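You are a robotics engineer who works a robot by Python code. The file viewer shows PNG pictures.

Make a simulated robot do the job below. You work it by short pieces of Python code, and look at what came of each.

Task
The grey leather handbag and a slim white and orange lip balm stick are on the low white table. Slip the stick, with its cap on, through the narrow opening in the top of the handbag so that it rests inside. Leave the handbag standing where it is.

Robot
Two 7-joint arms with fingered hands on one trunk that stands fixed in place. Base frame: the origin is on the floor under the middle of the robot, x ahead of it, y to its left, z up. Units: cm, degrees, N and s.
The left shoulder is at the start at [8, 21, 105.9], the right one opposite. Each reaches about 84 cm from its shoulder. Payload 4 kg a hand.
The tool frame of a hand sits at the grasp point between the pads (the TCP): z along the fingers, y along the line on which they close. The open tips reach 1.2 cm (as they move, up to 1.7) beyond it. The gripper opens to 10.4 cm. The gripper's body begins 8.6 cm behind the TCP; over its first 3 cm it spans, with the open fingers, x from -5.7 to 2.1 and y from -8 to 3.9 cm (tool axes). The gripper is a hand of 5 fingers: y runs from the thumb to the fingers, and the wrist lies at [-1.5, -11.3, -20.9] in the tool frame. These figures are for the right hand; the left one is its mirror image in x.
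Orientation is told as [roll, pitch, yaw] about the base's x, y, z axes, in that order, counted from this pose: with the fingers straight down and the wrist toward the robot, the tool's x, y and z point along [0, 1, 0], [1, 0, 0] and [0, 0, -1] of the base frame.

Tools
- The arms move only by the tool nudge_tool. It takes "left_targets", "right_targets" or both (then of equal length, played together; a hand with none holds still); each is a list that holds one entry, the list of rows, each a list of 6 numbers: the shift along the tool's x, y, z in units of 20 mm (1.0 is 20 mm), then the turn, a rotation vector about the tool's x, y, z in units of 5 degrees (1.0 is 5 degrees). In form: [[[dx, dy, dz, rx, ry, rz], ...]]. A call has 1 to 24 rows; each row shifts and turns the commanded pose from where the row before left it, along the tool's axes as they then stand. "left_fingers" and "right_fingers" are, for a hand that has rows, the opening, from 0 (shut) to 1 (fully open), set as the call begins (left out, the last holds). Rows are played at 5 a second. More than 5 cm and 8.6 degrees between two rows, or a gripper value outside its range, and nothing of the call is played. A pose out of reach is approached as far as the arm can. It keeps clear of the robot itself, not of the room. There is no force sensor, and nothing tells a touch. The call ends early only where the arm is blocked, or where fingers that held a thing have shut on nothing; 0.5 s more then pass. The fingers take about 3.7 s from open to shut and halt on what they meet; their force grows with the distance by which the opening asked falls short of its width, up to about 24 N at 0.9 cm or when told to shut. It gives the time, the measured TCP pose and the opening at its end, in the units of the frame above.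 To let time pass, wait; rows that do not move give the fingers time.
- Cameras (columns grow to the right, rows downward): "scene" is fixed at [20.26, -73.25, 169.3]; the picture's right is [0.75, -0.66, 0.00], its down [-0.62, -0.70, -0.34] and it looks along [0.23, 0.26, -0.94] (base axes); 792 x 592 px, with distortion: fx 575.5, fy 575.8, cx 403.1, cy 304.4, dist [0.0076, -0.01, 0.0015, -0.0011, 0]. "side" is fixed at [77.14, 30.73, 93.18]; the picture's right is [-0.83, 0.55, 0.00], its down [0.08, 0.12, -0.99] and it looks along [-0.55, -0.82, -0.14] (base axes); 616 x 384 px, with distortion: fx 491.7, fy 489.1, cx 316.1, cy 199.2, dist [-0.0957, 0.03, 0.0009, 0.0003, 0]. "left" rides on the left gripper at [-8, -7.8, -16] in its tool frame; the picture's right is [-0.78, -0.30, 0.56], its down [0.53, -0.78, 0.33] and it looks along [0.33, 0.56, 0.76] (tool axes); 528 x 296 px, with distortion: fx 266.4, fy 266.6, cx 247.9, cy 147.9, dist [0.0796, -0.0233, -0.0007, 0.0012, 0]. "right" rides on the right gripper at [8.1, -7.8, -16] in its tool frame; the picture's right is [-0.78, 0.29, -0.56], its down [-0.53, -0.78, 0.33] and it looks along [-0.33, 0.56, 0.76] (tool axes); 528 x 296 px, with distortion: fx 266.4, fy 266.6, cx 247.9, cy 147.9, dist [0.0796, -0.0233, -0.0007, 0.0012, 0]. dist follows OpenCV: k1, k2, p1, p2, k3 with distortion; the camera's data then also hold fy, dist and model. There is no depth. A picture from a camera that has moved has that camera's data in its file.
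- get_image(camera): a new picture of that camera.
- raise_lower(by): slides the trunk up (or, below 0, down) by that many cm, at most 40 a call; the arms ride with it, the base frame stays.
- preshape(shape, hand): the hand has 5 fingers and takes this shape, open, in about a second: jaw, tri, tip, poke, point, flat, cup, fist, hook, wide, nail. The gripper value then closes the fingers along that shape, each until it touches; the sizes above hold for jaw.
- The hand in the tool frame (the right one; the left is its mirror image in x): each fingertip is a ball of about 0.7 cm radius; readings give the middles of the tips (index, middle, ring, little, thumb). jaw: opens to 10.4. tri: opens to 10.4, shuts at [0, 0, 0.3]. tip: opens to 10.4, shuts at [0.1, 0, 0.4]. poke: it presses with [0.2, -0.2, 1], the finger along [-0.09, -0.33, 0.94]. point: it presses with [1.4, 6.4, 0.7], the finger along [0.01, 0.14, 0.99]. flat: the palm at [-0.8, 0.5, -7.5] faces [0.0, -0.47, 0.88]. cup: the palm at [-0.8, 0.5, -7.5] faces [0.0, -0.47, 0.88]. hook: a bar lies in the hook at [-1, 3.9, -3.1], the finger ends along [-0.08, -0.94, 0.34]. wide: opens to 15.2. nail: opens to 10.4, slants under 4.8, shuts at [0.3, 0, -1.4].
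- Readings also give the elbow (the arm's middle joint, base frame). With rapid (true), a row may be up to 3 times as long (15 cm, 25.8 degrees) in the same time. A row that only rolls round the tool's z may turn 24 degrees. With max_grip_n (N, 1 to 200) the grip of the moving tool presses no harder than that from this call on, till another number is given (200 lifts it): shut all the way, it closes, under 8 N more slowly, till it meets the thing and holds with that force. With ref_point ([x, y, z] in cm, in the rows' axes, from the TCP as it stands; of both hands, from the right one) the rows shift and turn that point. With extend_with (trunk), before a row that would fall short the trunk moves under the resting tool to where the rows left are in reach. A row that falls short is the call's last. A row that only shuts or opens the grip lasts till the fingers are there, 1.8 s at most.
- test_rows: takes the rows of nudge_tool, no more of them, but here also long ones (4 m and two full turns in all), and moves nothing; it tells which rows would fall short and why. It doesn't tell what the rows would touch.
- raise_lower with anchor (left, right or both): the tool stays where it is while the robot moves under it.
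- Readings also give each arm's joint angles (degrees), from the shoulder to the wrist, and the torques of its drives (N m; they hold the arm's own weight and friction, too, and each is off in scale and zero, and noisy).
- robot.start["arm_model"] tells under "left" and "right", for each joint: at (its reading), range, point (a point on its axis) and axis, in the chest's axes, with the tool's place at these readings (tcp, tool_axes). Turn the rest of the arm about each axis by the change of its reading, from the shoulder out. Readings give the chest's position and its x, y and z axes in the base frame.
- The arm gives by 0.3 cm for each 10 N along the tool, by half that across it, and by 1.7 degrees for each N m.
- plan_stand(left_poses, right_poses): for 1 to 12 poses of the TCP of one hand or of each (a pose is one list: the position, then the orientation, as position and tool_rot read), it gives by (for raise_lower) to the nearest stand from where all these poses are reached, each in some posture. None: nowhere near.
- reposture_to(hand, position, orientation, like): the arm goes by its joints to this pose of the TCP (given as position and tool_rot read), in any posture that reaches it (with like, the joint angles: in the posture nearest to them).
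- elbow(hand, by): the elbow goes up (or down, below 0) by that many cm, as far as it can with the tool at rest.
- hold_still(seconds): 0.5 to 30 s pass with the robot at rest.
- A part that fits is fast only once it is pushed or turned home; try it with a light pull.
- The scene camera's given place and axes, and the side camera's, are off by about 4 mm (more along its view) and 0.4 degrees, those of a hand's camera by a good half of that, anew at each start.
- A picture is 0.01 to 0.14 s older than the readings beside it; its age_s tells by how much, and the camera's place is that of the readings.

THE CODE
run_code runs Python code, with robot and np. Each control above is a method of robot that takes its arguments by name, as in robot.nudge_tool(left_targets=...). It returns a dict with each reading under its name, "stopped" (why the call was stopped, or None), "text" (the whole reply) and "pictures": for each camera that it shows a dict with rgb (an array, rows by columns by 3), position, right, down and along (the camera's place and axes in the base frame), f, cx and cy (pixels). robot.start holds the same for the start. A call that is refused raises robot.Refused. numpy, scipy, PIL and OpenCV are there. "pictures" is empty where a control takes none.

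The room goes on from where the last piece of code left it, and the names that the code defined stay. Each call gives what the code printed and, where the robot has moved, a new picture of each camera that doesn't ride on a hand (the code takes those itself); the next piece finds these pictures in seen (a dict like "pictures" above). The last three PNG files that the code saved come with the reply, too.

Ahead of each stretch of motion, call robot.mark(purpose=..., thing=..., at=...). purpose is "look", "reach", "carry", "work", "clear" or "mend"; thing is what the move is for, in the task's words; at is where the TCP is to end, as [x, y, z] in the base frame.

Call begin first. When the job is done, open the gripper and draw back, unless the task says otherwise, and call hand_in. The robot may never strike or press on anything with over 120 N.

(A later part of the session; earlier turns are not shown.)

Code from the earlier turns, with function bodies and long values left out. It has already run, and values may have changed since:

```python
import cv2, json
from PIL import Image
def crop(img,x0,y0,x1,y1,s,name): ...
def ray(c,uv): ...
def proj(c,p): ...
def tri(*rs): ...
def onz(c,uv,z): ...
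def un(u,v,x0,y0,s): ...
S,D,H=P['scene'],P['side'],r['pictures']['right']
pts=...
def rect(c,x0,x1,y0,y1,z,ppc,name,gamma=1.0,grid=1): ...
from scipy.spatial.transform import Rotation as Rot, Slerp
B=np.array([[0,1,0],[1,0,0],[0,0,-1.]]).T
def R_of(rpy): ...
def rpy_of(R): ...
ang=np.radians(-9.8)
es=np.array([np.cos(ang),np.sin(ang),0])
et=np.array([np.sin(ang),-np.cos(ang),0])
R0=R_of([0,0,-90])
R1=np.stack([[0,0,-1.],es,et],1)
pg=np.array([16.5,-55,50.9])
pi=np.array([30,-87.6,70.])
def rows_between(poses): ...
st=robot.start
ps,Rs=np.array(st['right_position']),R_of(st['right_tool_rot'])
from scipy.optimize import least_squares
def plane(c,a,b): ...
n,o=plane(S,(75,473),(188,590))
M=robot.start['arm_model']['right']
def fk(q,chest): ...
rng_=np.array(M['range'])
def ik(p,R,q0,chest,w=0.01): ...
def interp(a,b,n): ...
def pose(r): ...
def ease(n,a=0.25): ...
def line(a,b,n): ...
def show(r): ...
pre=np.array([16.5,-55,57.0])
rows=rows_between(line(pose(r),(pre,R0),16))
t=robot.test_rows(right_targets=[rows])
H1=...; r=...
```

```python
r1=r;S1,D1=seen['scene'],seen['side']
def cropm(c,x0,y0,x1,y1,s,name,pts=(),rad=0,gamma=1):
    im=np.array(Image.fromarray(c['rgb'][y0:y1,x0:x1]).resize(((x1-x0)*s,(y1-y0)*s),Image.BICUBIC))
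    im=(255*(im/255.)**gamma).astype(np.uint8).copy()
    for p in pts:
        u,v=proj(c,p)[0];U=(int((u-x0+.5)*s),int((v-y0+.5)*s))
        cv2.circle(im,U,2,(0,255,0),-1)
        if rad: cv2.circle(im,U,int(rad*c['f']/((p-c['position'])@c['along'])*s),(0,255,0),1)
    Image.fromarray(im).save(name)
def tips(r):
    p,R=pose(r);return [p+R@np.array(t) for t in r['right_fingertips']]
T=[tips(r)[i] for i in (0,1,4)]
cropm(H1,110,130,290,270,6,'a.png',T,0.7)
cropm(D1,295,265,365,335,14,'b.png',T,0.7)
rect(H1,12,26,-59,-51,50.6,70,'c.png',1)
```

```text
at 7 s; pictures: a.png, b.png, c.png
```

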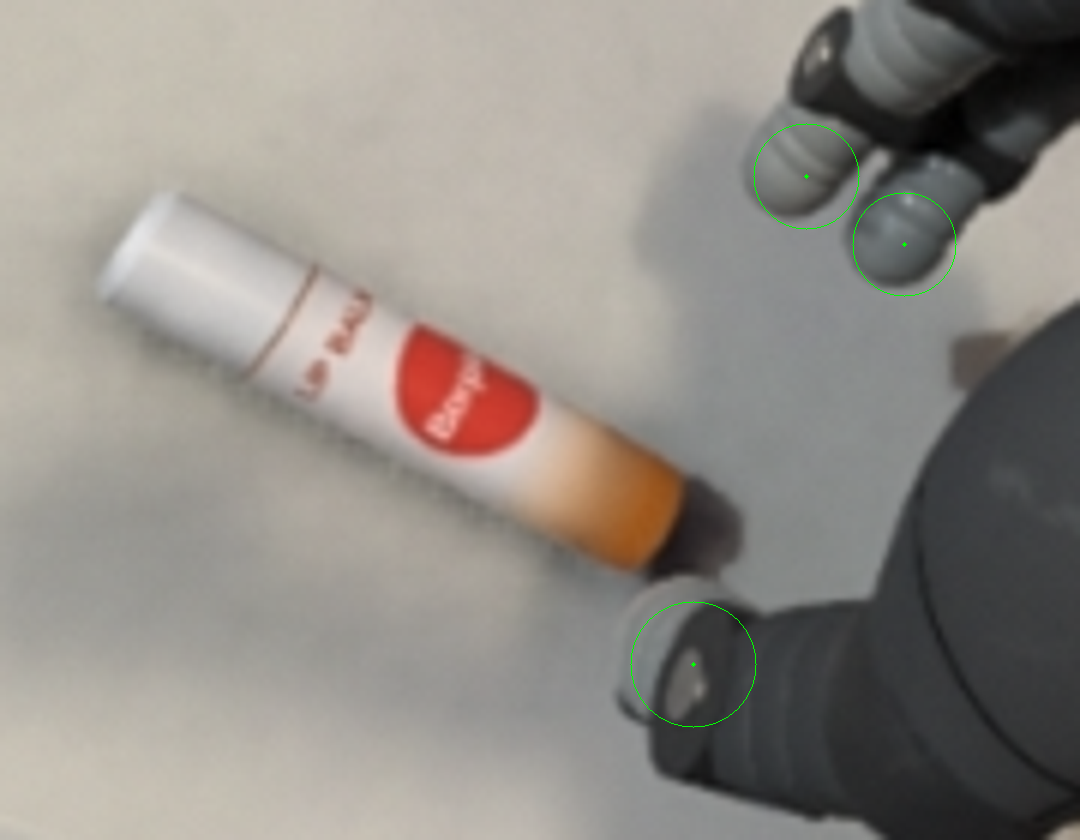

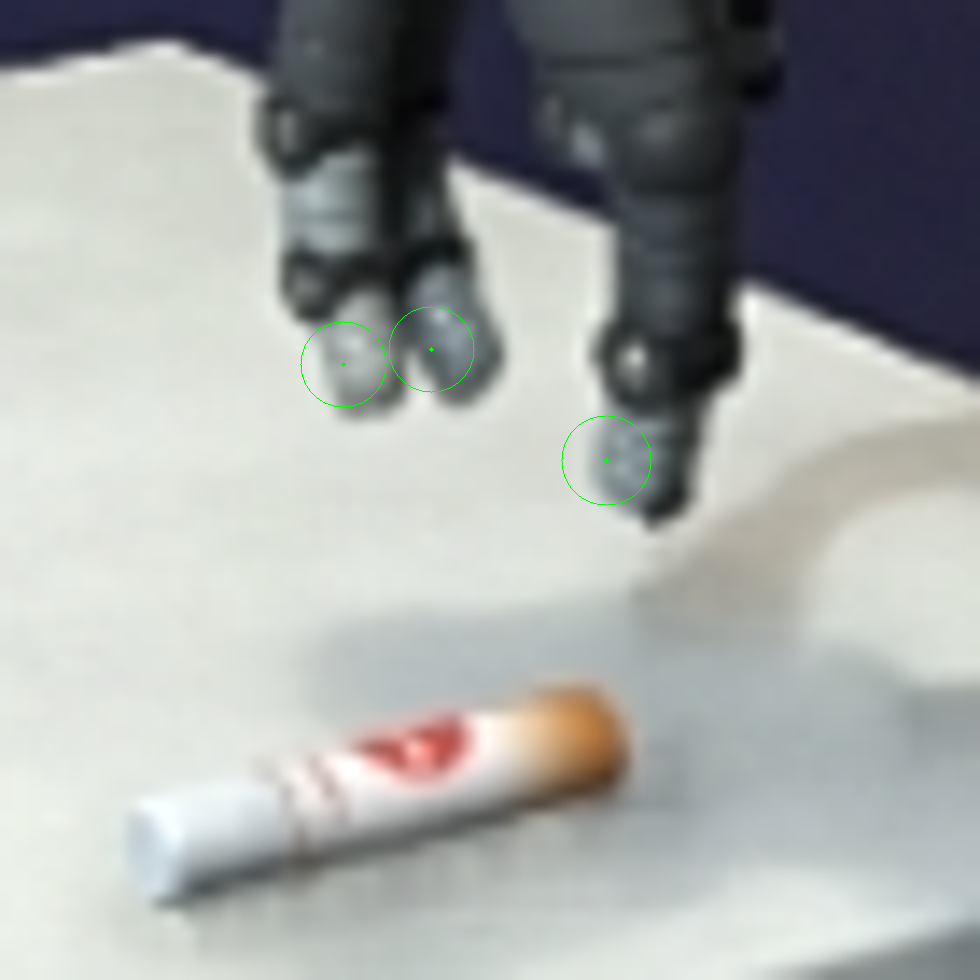

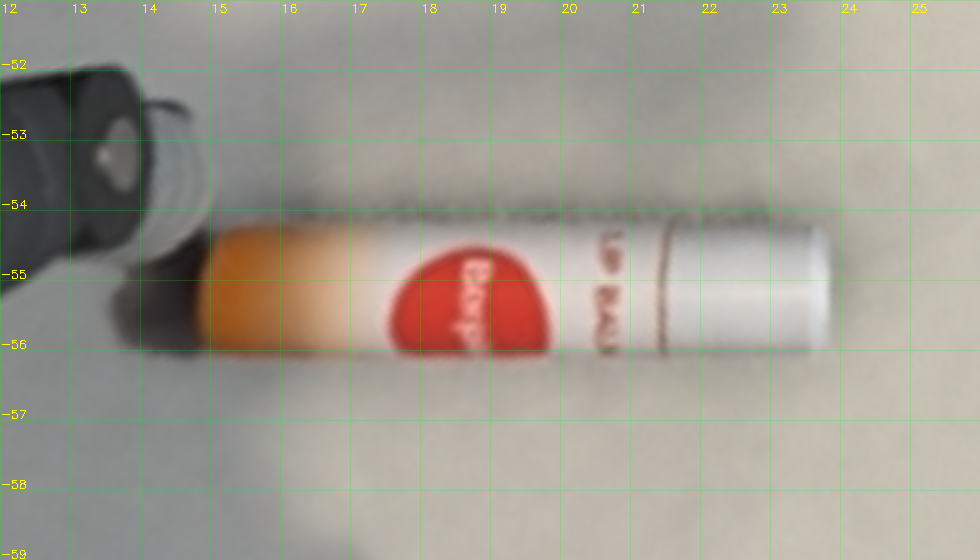

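```python
def adj(c,x):
    A=np.stack([c['right'],c['down'],c['along']],1)
    A2=A@Rot.from_rotvec(np.radians(x[3:])).as_matrix()
    d=dict(c);d['position']=c['position']+A@x[:3];d['right'],d['down'],d['along']=A2.T
    return d
# obs: (point name, camera kind, picture, uv, sigma)
obs=[];known={}
for k,v in pts.items():
    if k in('handle mid','front rim mid','red','orange end','cap end'): continue
    for kind,c,uv in zip('SDH',(S,D,H),v): obs.append((k,kind,c,uv,0.6 if 'corner' in k else 1.0))
obs+=[('cap','S',S,un(668,258,300,410,12),.6),('or','S',S,un(282,607,300,410,12),.6),
('cap','D',D1,un(152,850,295,265,14),.6),('or','D',D1,un(597,740,295,265,14),.6),
('cap','H',H1,un(133,245,110,130,6),.8),('or','H',H1,un(657,526,110,130,6),.8),
('far','D',D1,un(168,43,295,265,14),.6),('far','H',H1,un(724,137,0,0,2),.8),
('i1','H',H1,un(793,168,110,130,6),1),('m1','H',H1,un(896,237,110,130,6),1),
('i1','D',D1,un(365,372,295,265,14),.5),('m1','D',D1,un(458,360,295,265,14),.5),('t1','D',D1,un(640,470,295,265,14),.7)]
known.update(i1=T[0],m1=T[1],t1=T[2])
def ba():
    names=sorted({o[0] for o in obs}-set(known))
    X0=np.concatenate([tri(*[ray(o[2],o[3]) for o in obs if o[0]==n])[0] for n in names])
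    sig=np.r_[[.3,.3,.5,.3,.3,.3]*2,[.17,.17,.25,.17,.17,.17]]
    def f(x):
        res=[x[:18]/sig]
        for n,kind,c,uv,s in obs:
            i='SDH'.index(kind);p=known[n] if n in known else x[18+3*names.index(n):][:3]
            res.append((proj(adj(c,x[6*i:6*i+6]),p)[0]-uv)/s)
        zs=np.array([x[18+3*names.index(n)+2] for n in ('corner near','corner bag','corner robot','far')])
        res.append((zs-zs.mean())/.05)
        res.append([(x[18+3*names.index('cap')+2]-x[18+3*names.index('or')+2])/.03])
        return np.concatenate(res)
    s=least_squares(f,np.r_[np.zeros(18),X0])
    cov=np.sqrt(np.diag(np.linalg.inv(s.jac.T@s.jac)))
    print('cost',s.cost,len(s.fun)-len(s.x));print(s.x[:18].reshape(3,6))
    for i,n in enumerate(names): print(n,s.x[18+3*i:21+3*i],cov[18+3*i:21+3*i])
    return dict(zip('SDH',s.x[:18].reshape(3,6)))
CAL=ba()
```

```text
cost 7.888207269559324 35
[[ 0.01 -0.1  -0.14  0.12 -0.09 -0.24]
 [-0.3  -0.25  0.13 -0.06 -0.04  0.19]
 [ 0.14  0.07 -0.13 -0.09 -0.09  0.  ]]
buckle [ 33.4  -81.07  57.93] [0.18 0.25 0.29]
cap [ 23.61 -54.86  50.98] [0.09 0.11 0.15]
corner bag [ 46.9  -95.64  49.6 ] [0.18 0.26 0.15]
corner near [ 46.78 -48.19  49.58] [0.12 0.15 0.14]
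corner robot [ -2.71 -48.12  49.6 ] [0.18 0.16 0.15]
far [ -2.95 -96.25  49.6 ] [0.31 0.49 0.15]
flap +x [ 42.73 -82.37  54.5 ] [0.19 0.27 0.29]
flap -x [ 24.55 -79.5   54.53] [0.19 0.24 0.3 ]
handle end +x [ 41.18 -88.06  68.5 ] [0.19 0.26 0.29]
handle end -x [ 24.06 -85.34  68.41] [0.18 0.24 0.3 ]
or [ 15.09 -54.89  50.97] [0.11 0.11 0.15]
ring +x [ 41.17 -87.2   65.63] [0.19 0.26 0.29]
ring -x [ 24.6  -84.24  65.88] [0.18 0.24 0.3 ]
strap top [ 33.05 -84.46  64.34] [0.18 0.25 0.29]
at 7 s; pictures: none, as the robot has not moved
```

```python
pg=np.array([16.7,-54.92,51.28]);Rg=R_of([0,0,-89.9])
robot.mark(purpose='reach',thing='lip balm stick',at=[float(x) for x in pg])
r=robot.nudge_tool(right_targets=[rows_between(line(pose(r),(pg,Rg),6))],right_fingers=0.31);show(r)
if r['stopped'] is None:
    r=robot.nudge_tool(right_targets=[[[0,0,0,0,0,0]]],right_fingers=0,max_grip_n=10);show(r)
r2=r
H2=robot.get_image(camera='right')['pictures']['right']
cropm(H2,80,80,300,270,5,'a.png')
D2=robot.get_image(camera='side')['pictures']['side']
cropm(D2,295,275,365,345,14,'b.png')
```

```text
stopped None clock 8.2
right_position [16.43, -55.02, 51.32]
right_tool_rot [0.2, 0.1, -89.7]
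right_finger_gap 3.15
right_fingertips [[1.02, 2.4, 0.32], [-0.94, 2.33, 0.39], [-2.48, -0.64, -5.55], [-3.69, -0.84, -6.15], [0.04, -2.39, 0.29]]
right_joint angles [93.2, -9.0, -17.1, 98.2, -12.4, -53.6, 16.7]
right_joint torques [-0.68, 2.69, -0.18, 6.37, -0.2, 0.83, 0.23]
right_elbow [7.92, -14.25, 70.61]
chest position [0.11, -0.16, 99.89]
stopped None clock 9.9
right_position [16.41, -55.01, 51.31]
right_tool_rot [0.2, 0.1, -89.7]
right_finger_gap 1.23
right_fingertips [[0.95, 1.31, 0.33], [-0.8, 1.48, 0.38], [-2.5, -0.8, -6.0], [-3.63, -0.83, -6.59], [0.05, -1.29, 0.38]]
right_joint angles [93.3, -9.0, -17.1, 98.2, -12.3, -53.6, 16.7]
right_joint torques [-0.88, 3.13, -0.51, 6.64, -0.21, 0.73, 0.29]
right_elbow [7.92, -14.25, 70.61]
chest position [0.11, -0.16, 99.89]
at 10 s; pictures: scene, side, a.png, b.png
```

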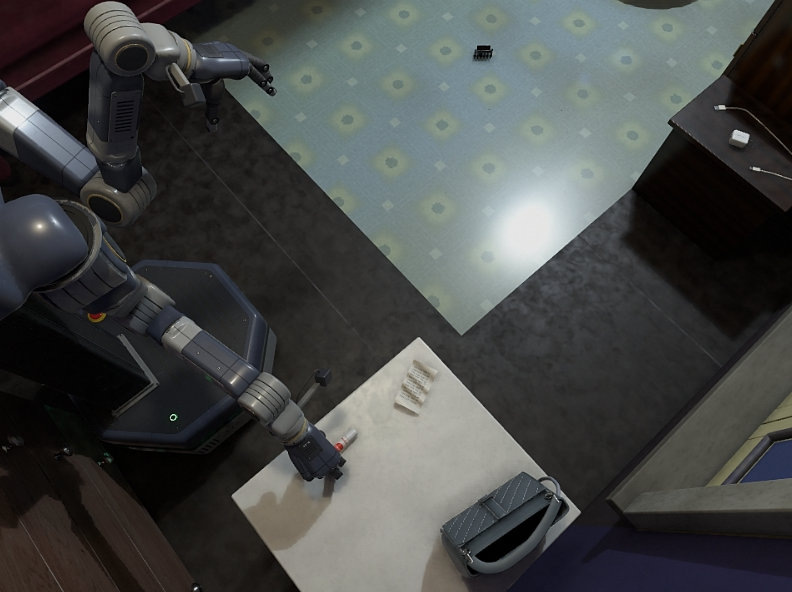

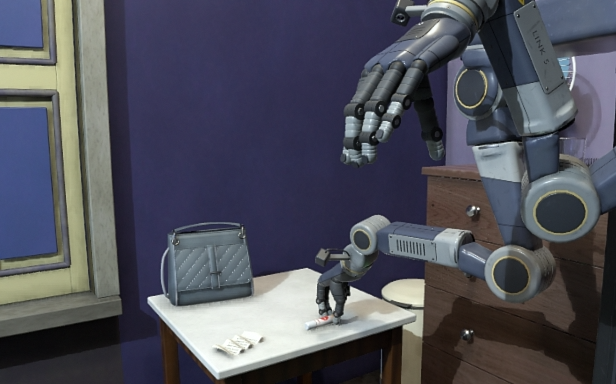

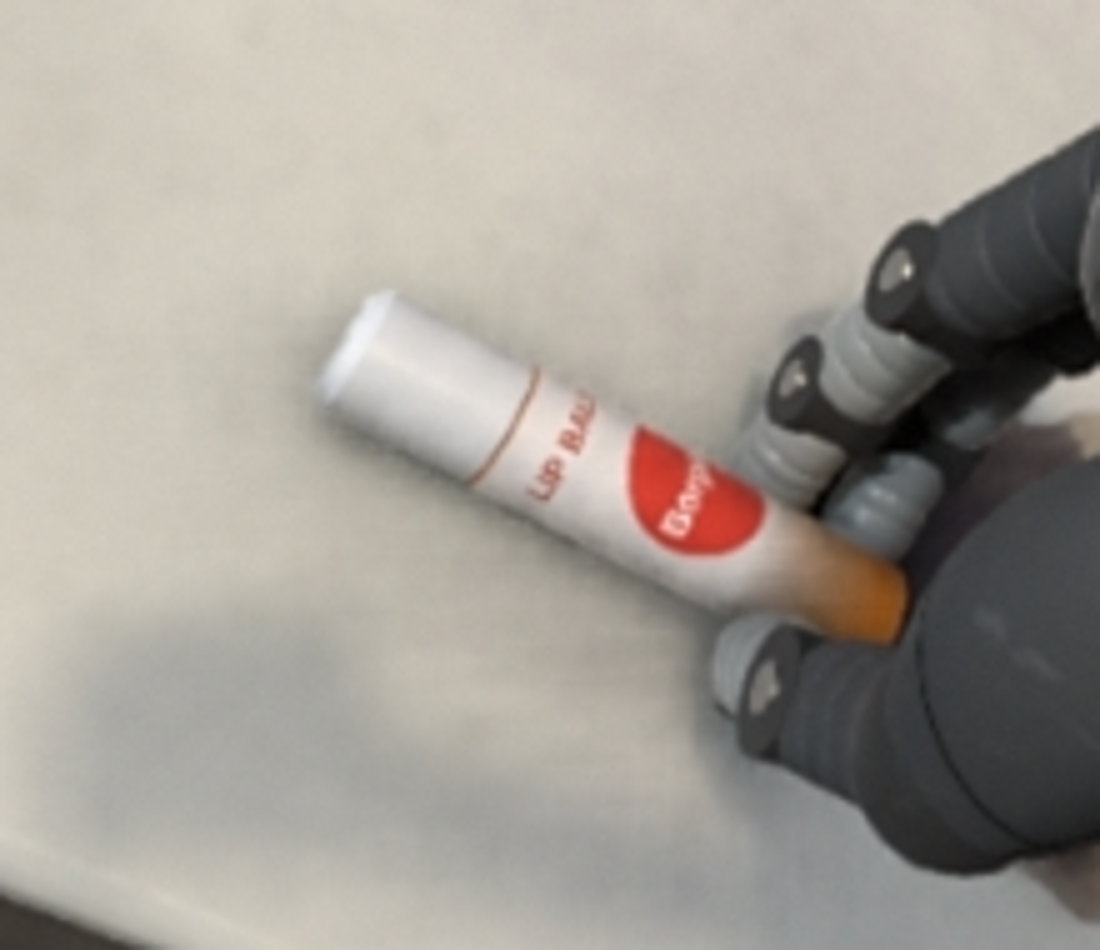

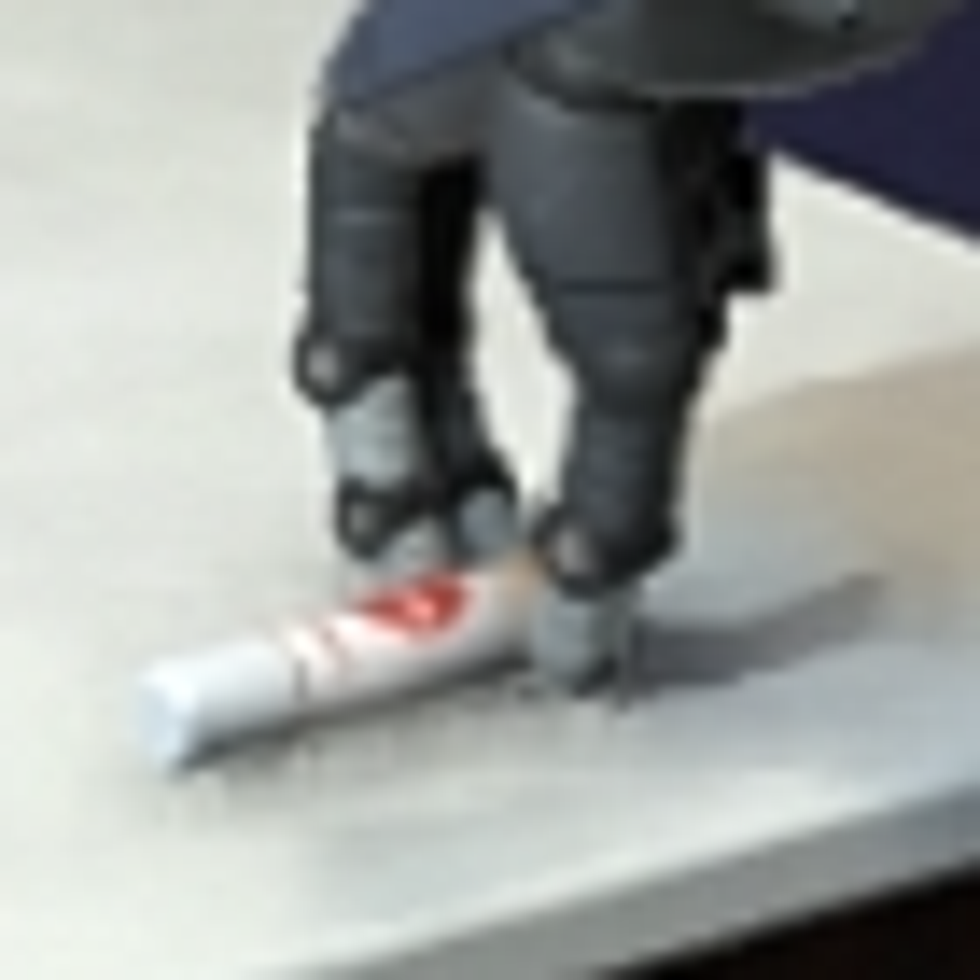

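```python
cH1,cH2,cD2=adj(H1,CAL['H']),adj(H2,CAL['H']),adj(D2,CAL['D'])
p2,R2=pose(r2)
capw=tri(ray(cH2,un(352,345,80,80,5)),ray(cD2,un(163,718,295,275,14)));print(capw,R2.T@(capw[0]-p2))
print('H1-H2 cap',tri(ray(cH2,un(352,345,80,80,5)),ray(cH1,un(133,245,110,130,6))))
for c,a,b in ((cH1,un(318,266,110,130,6),un(247,378,110,130,6)),(cH2,un(538,368,80,80,5),un(468,487,80,80,5))):
    o,d1=ray(c,a);_,d2=ray(c,b);an=np.arccos(d1@d2);dm=(d1+d2)/np.linalg.norm(d1+d2)
    L=(50.95-o[2])/dm[2];print('dia',2*L*np.sin(an/2),o+dm*L)
rect(cH2,12,26,-59,-51,50.95,70,'c.png',1)
cS=adj(S,CAL['S']);cD=adj(D,CAL['D'])
# averaged pictures for less grain
Sa=dict(cS);Sa['rgb']=np.mean([robot.get_image(camera='scene')['pictures']['scene']['rgb'] for _ in range(2)]+[S['rgb'],S1['rgb']],0).astype(np.uint8)
rect(Sa,20,45,-96,-79,67.4,44,'a.png',0.55)
```

```text
(array([ 23.54, -54.68,  50.94]), [np.float64(0.02161236814856037), np.float64(0.021612368148552864)]) [ 7.13 -0.29  0.4 ]
H1-H2 cap (array([ 23.49, -55.57,  48.98]), [np.float64(0.05838463494982513), np.float64(0.058384634949828644)])
dia 1.7479482662876398 [ 21.43 -54.92  50.95]
dia 1.792438800219377 [ 21.36 -54.75  50.95]
at 10 s; pictures: c.png, a.png
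```

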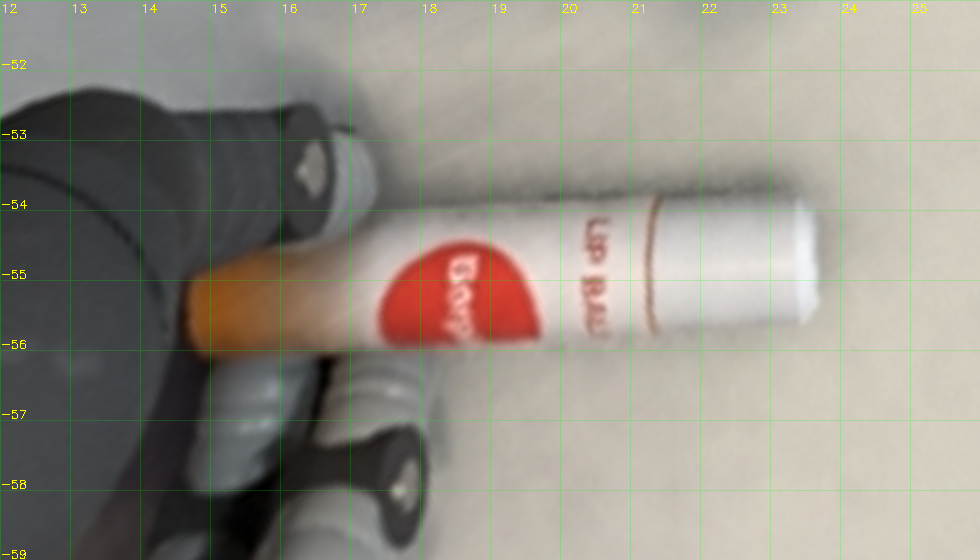

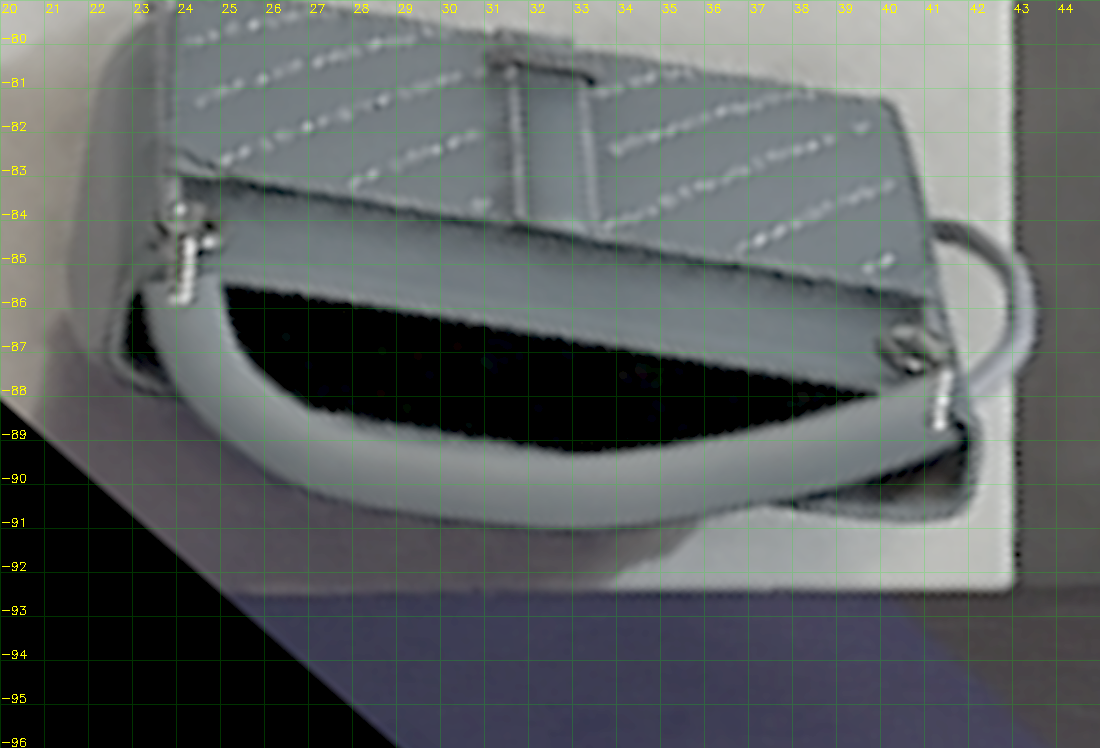

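```python
robot.mark(purpose='carry',thing='lip balm stick',at=[30.5,-87.2,77.0])
r=robot.nudge_tool(right_targets=[rows_between(line(pose(r),(p2+[0,0,4],R2),5))]);show(r)
r3=r
H3=robot.get_image(camera='right')['pictures']['right']
cropm(H3,80,80,300,270,5,'a.png')
D3=robot.get_image(camera='side')['pictures']['side']
cropm(D3,295,265,365,335,14,'b.png')
```

```text
stopped None clock 11.4
right_position [16.62, -54.94, 55.43]
right_tool_rot [0.2, 0.1, -89.7]
right_finger_gap 1.29
right_fingertips [[0.95, 1.31, 0.33], [-0.88, 1.4, 0.31], [-2.47, -0.37, -6.56], [-3.72, -0.52, -7.07], [0.05, -1.29, 0.38]]
right_joint angles [92.2, -8.0, -17.0, 105.2, -11.7, -61.6, 15.9]
right_joint torques [-1.06, 3.83, -0.67, 6.27, -0.29, 0.67, 0.33]
right_elbow [7.81, -14.51, 70.55]
chest position [0.11, -0.16, 99.89]
at 11 s; pictures: scene, side, a.png, b.png
```

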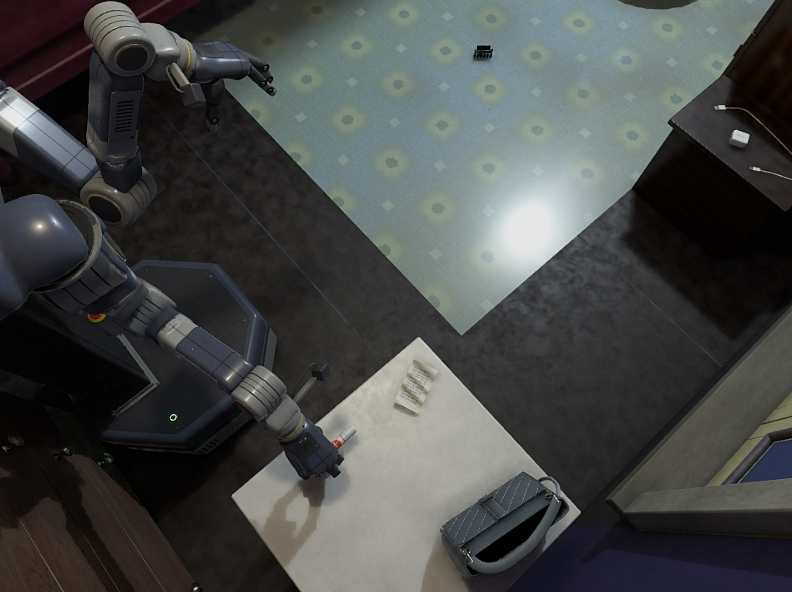

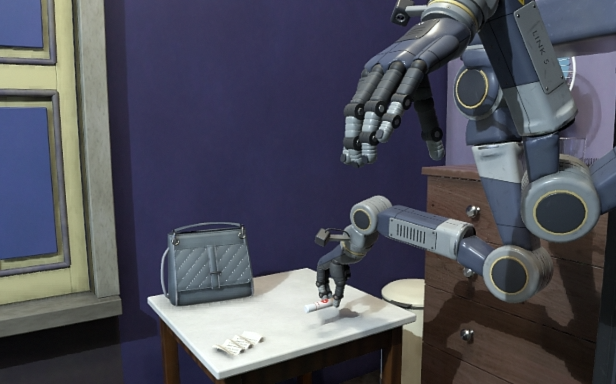

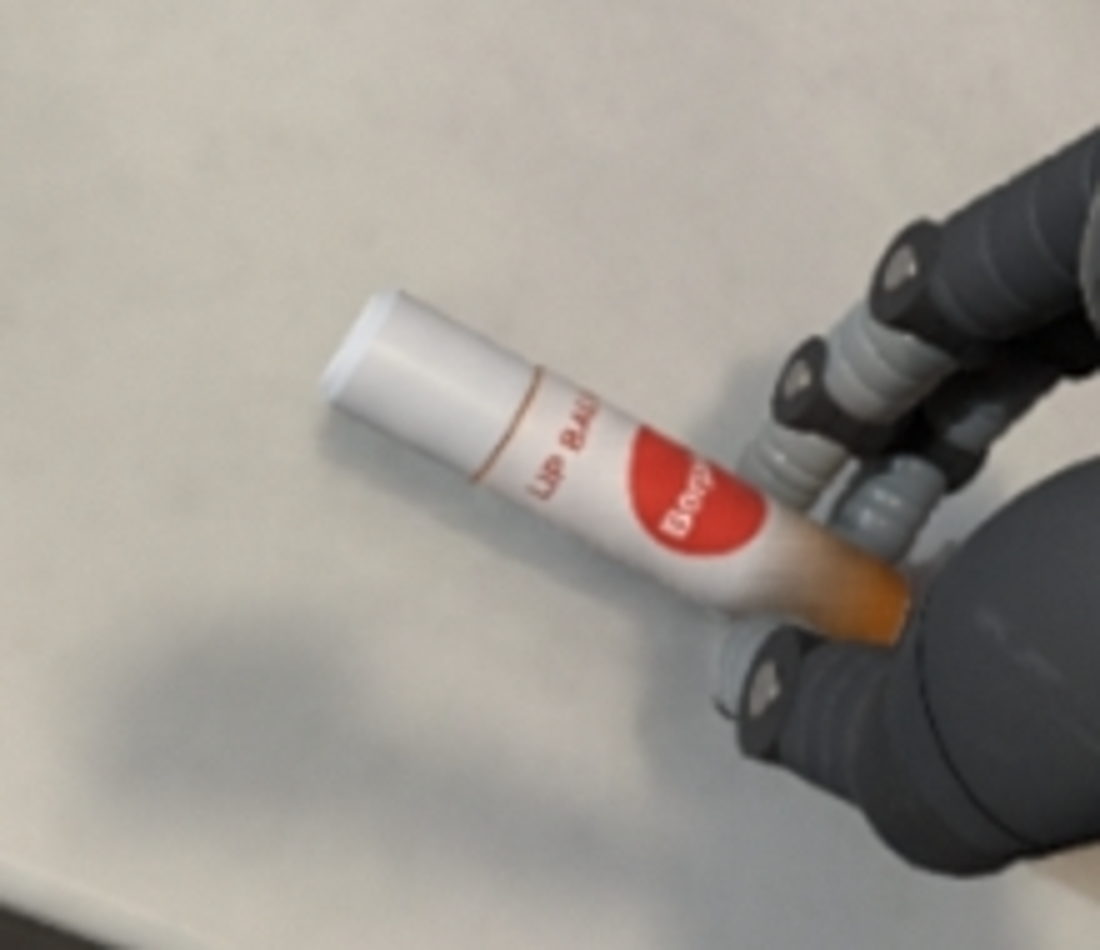

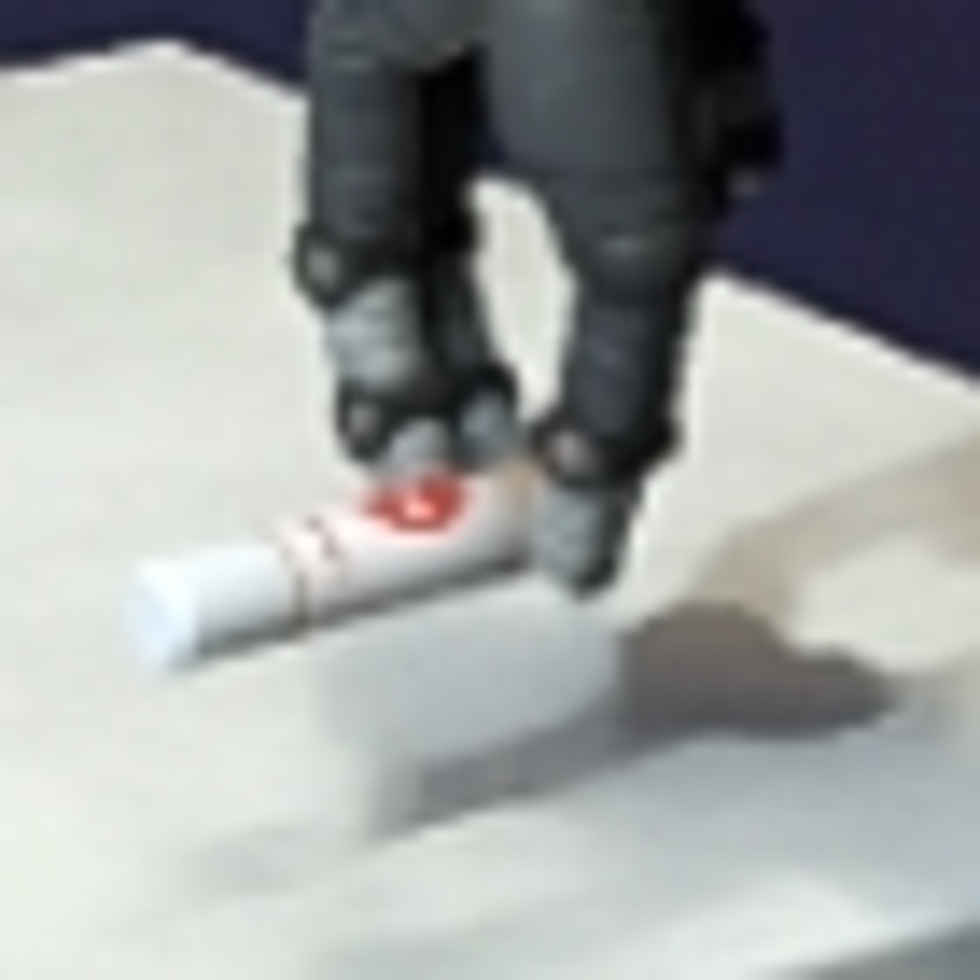

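```python
cap_t=np.array([7.13,-0.28,0.4]);mid_t=np.array([0,0.04,0.36])
d_t=(cap_t-mid_t)/np.linalg.norm(cap_t-mid_t)
def upright(R,d):
    a=R@d;ax=np.cross(a,[0,0,-1]);return Rot.from_rotvec(ax/np.linalg.norm(ax)*np.arcsin(np.linalg.norm(ax))).as_matrix()@R
Ri=upright(R1,d_t)
slot=np.array([30.2,-87.58,67.4])
pov=slot+[0,0,2.6]-Ri@cap_t;print(pov,rpy_of(Ri))
pa,Ra=pose(r)
C=[pa,pa+[1,-2,14],pov+[-5,16,1],pov]
sl=Slerp([0,1],Rot.from_matrix([Ra,Ri]))
path=[(pa,Ra)]
for s in ease(23,0.2):
    s=min(s,1)
    path.append(((1-s)**3*C[0]+3*s*(1-s)**2*C[1]+3*s*s*(1-s)*C[2]+s**3*C[3],sl(s).as_matrix()))
q=np.array(r['right_joint angles']);ch=np.array(r['chest position'])
for p,R in path:
    q,e=ik(p,R,q,ch)
    print(p.round(1),'cap',(p+R@cap_t).round(1),'cam',(p+R@[8.1,-7.8,-16]).round(1),q.round(),round(e,2))
rows=rows_between(path)
print(np.linalg.norm(np.array(rows)[:,:3],axis=1).max()*2,np.linalg.norm(np.array(rows)[:,3:],axis=1).max()*5)
print(robot.test_rows(right_targets=[rows_between(path+[(pov-[0,0,7.5],Ri)])])['text'])
```

```text
[ 30.22 -87.22  77.14] [-89.68  -2.57  -9.81]
[ 16.6 -54.9  55.4] cap [ 23.7 -54.6  55.1] cam [ 24.6 -47.1  71.5] [ 92.  -8. -17. 105. -12. -62.  16.] 0.0
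[ 16.6 -55.   55.7] cap [ 23.8 -54.6  55.2] cam [ 24.7 -47.   71.6] [ 92.  -8. -17. 105. -12. -62.  16.] 0.0
[ 16.7 -55.1  56.4] cap [ 23.8 -54.6  55.8] cam [ 25.  -46.7  72. ] [ 91.  -8. -18. 106. -14. -62.  15.] 0.0
[ 16.8 -55.4  57.6] cap [ 23.9 -54.7  56.7] cam [ 25.4 -46.2  72.6] [ 91.  -8. -18. 108. -16. -62.  14.] 0.0
[ 17.1 -55.8  59.2] cap [ 24.  -54.9  58. ] cam [ 26.  -45.6  73.3] [ 90.  -7. -19. 110. -18. -63.  13.] 0.0
[ 17.5 -56.6  61.3] cap [ 24.3 -55.4  59.5] cam [ 26.6 -45.1  74.1] [ 88.  -7. -21. 111. -22. -63.  11.] 0.0
[ 18.  -57.6  63.2] cap [ 24.5 -56.1  60.9] cam [ 27.3 -44.8  74.7] [ 87.  -5. -22. 112. -25. -63.   8.] 0.0
[ 18.5 -58.7  65.1] cap [ 24.9 -57.   62.2] cam [ 27.8 -44.7  75.1] [ 86.  -4. -23. 113. -27. -62.   6.] 0.0
[ 19.2 -60.   66.8] cap [ 25.2 -58.2  63.4] cam [ 28.3 -45.   75.4] [ 85.  -2. -24. 112. -30. -61.   3.] 0.0
[ 19.9 -61.5  68.4] cap [ 25.6 -59.5  64.5] cam [ 28.6 -45.5  75.4] [ 84.   1. -24. 112. -31. -60.  -0.] 0.0
[ 20.7 -63.1  69.9] cap [ 25.9 -61.1  65.5] cam [ 28.9 -46.3  75.4] [ 83.   3. -25. 110. -32. -58.  -4.] 0.0
[ 21.5 -64.9  71.3] cap [ 26.3 -62.9  66.4] cam [ 29.1 -47.3  75.2] [ 83.   5. -26. 108. -33. -55.  -7.] 0.0
[ 22.4 -66.8  72.5] cap [ 26.7 -64.8  67.2] cam [ 29.1 -48.6  74.8] [ 83.   8. -26. 106. -33. -51. -11.] 0.0
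[ 23.2 -68.8  73.6] cap [ 27.1 -66.9  67.9] cam [ 29.1 -50.1  74.4] [ 84.  11. -27. 103. -33. -47. -15.] 0.0
[ 24.2 -70.9  74.6] cap [ 27.6 -69.2  68.5] cam [ 28.9 -52.   73.9] [ 85.  13. -27.  99. -33. -43. -19.] 0.0
[ 25.1 -73.1  75.4] cap [ 28.  -71.6  69. ] cam [ 28.7 -54.   73.3] [ 86.  16. -28.  95. -32. -38. -22.] 0.0
[ 26.  -75.5  76.1] cap [ 28.4 -74.1  69.5] cam [ 28.3 -56.3  72.6] [ 87.  20. -29.  90. -31. -33. -26.] 0.0
[ 27.  -77.8  76.6] cap [ 28.8 -76.8  69.8] cam [ 27.9 -58.9  71.9] [ 88.  23. -31.  85. -30. -27. -29.] 0.0
[ 27.9 -80.3  77. ] cap [ 29.2 -79.6  70. ] cam [ 27.4 -61.6  71.1] [ 89.  27. -32.  79. -30. -21. -31.] 0.0
[ 28.7 -82.7  77.2] cap [ 29.6 -82.4  70.1] cam [ 26.8 -64.5  70.3] [ 90.  31. -33.  72. -31. -15. -32.] 0.0
[ 29.4 -84.7  77.2] cap [ 29.8 -84.6  70.1] cam [ 26.3 -66.9  69.6] [ 89.  35. -33.  66. -32.  -9. -33.] 0.01
[ 29.9 -86.1  77.2] cap [ 30.  -86.3  70. ] cam [ 25.9 -68.7  69.2] [ 88.  37. -31.  61. -34.  -4. -34.] 0.01
[ 30.1 -86.9  77.2] cap [ 30.2 -87.3  70. ] cam [ 25.7 -69.8  68.9] [ 87.  38. -30.  58. -35.  -2. -34.] 0.01
[ 30.2 -87.2  77.1] cap [ 30.2 -87.6  70. ] cam [ 25.6 -70.1  68.8] [ 86.  39. -29.  57. -35.  -1. -35.] 0.0
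2.644025814882062 6.127003106538376
every row is in reach
right fingertips at the last pose, as now bent (base frame): [[31.4, -87.8, 68.7], [31.5, -87.7, 70.5], [30.8, -80.6, 72.0], [30.6, -80.1, 73.2], [28.8, -87.3, 69.5]]
at 11 s; pictures: scene, side
```

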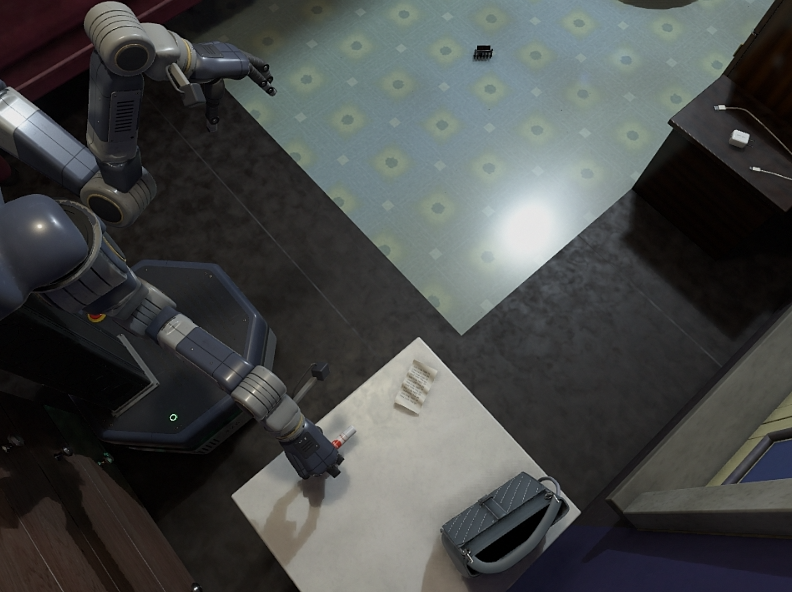

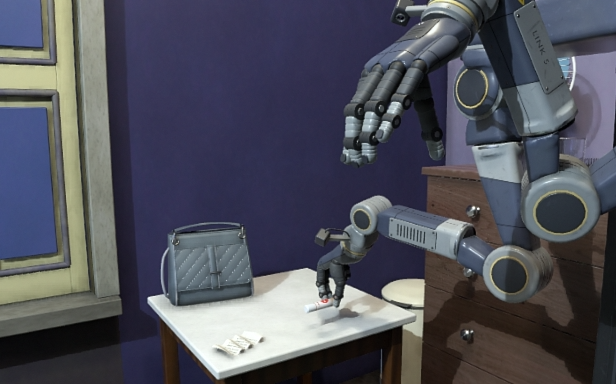

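```python
Ri=Rot.from_euler('z',-12,degrees=True).as_matrix()@upright(R1,d_t)
pov=slot+[0,0,2.4]-Ri@cap_t;print(pov,rpy_of(Ri))
C=[pa,pa+[1,-2,14],pov+[-5,16,1.5],pov]
sl=Slerp([0,1],Rot.from_matrix([Ra,Ri]))
path=[(pa,Ra)]
for s in ease(21,0.2):
    s=min(s,1)
    path.append(((1-s)**3*C[0]+3*s*(1-s)**2*C[1]+3*s*s*(1-s)*C[2]+s**3*C[3],sl(s).as_matrix()))
t=robot.test_rows(right_targets=[rows_between(path+[(pov-[0,0,7.5],Ri)])])['text'];print(t)
if 'every row is in reach' in t:
    robot.mark(purpose='carry',thing='lip balm stick',at=[float(x) for x in pov])
    r=robot.nudge_tool(right_targets=[rows_between(path)]);show(r);r4=r
    H4=robot.get_image(camera='right')['pictures']['right']
    D4=robot.get_image(camera='side')['pictures']['side']
    S4=robot.get_image(camera='scene')['pictures']['scene']
    p4,R4=pose(r)
    cropm(adj(H4,CAL['H']),0,0,400,296,3,'a.png',[p4+R4@cap_t,slot])
    cropm(adj(D4,CAL['D']),160,180,260,260,11,'b.png',[p4+R4@cap_t,slot])
    cropm(adj(S4,CAL['S']),455,500,565,592,10,'c.png',[p4+R4@cap_t,p4+R4@mid_t,slot],gamma=.7)
```

```text
[ 30.3  -87.23  76.94] [-89.68  -2.57 -21.81]
every row is in reach
right fingertips at the last pose, as now bent (base frame): [[31.3, -88.1, 68.5], [31.4, -88.0, 70.3], [32.2, -80.9, 71.9], [32.2, -80.4, 73.1], [28.9, -87.0, 69.3]]
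stopped stopped in row 11 (right hand): the held thing left the tool; the commanded pose is now the measured one clock 13.9
right_position [21.6, -65.41, 71.69]
right_tool_rot [-43.1, -15.4, -57.3]
right_finger_gap 0.01
right_fingertips [[0.91, 0.5, 0.43], [-0.77, 0.63, 0.44], [-2.49, -0.71, -5.5], [-3.6, -0.81, -6.15], [0.0, -0.64, 0.4]]
right_joint angles [78.9, 10.4, -25.7, 105.4, -38.8, -63.3, -2.7]
right_joint torques [-1.38, 7.42, -0.09, 5.81, -0.84, 0.75, 0.35]
right_elbow [7.8, -24.83, 69.88]
chest position [0.13, -0.2, 99.89]
at 14 s; pictures: scene, side, a.png, b.png, c.png
```

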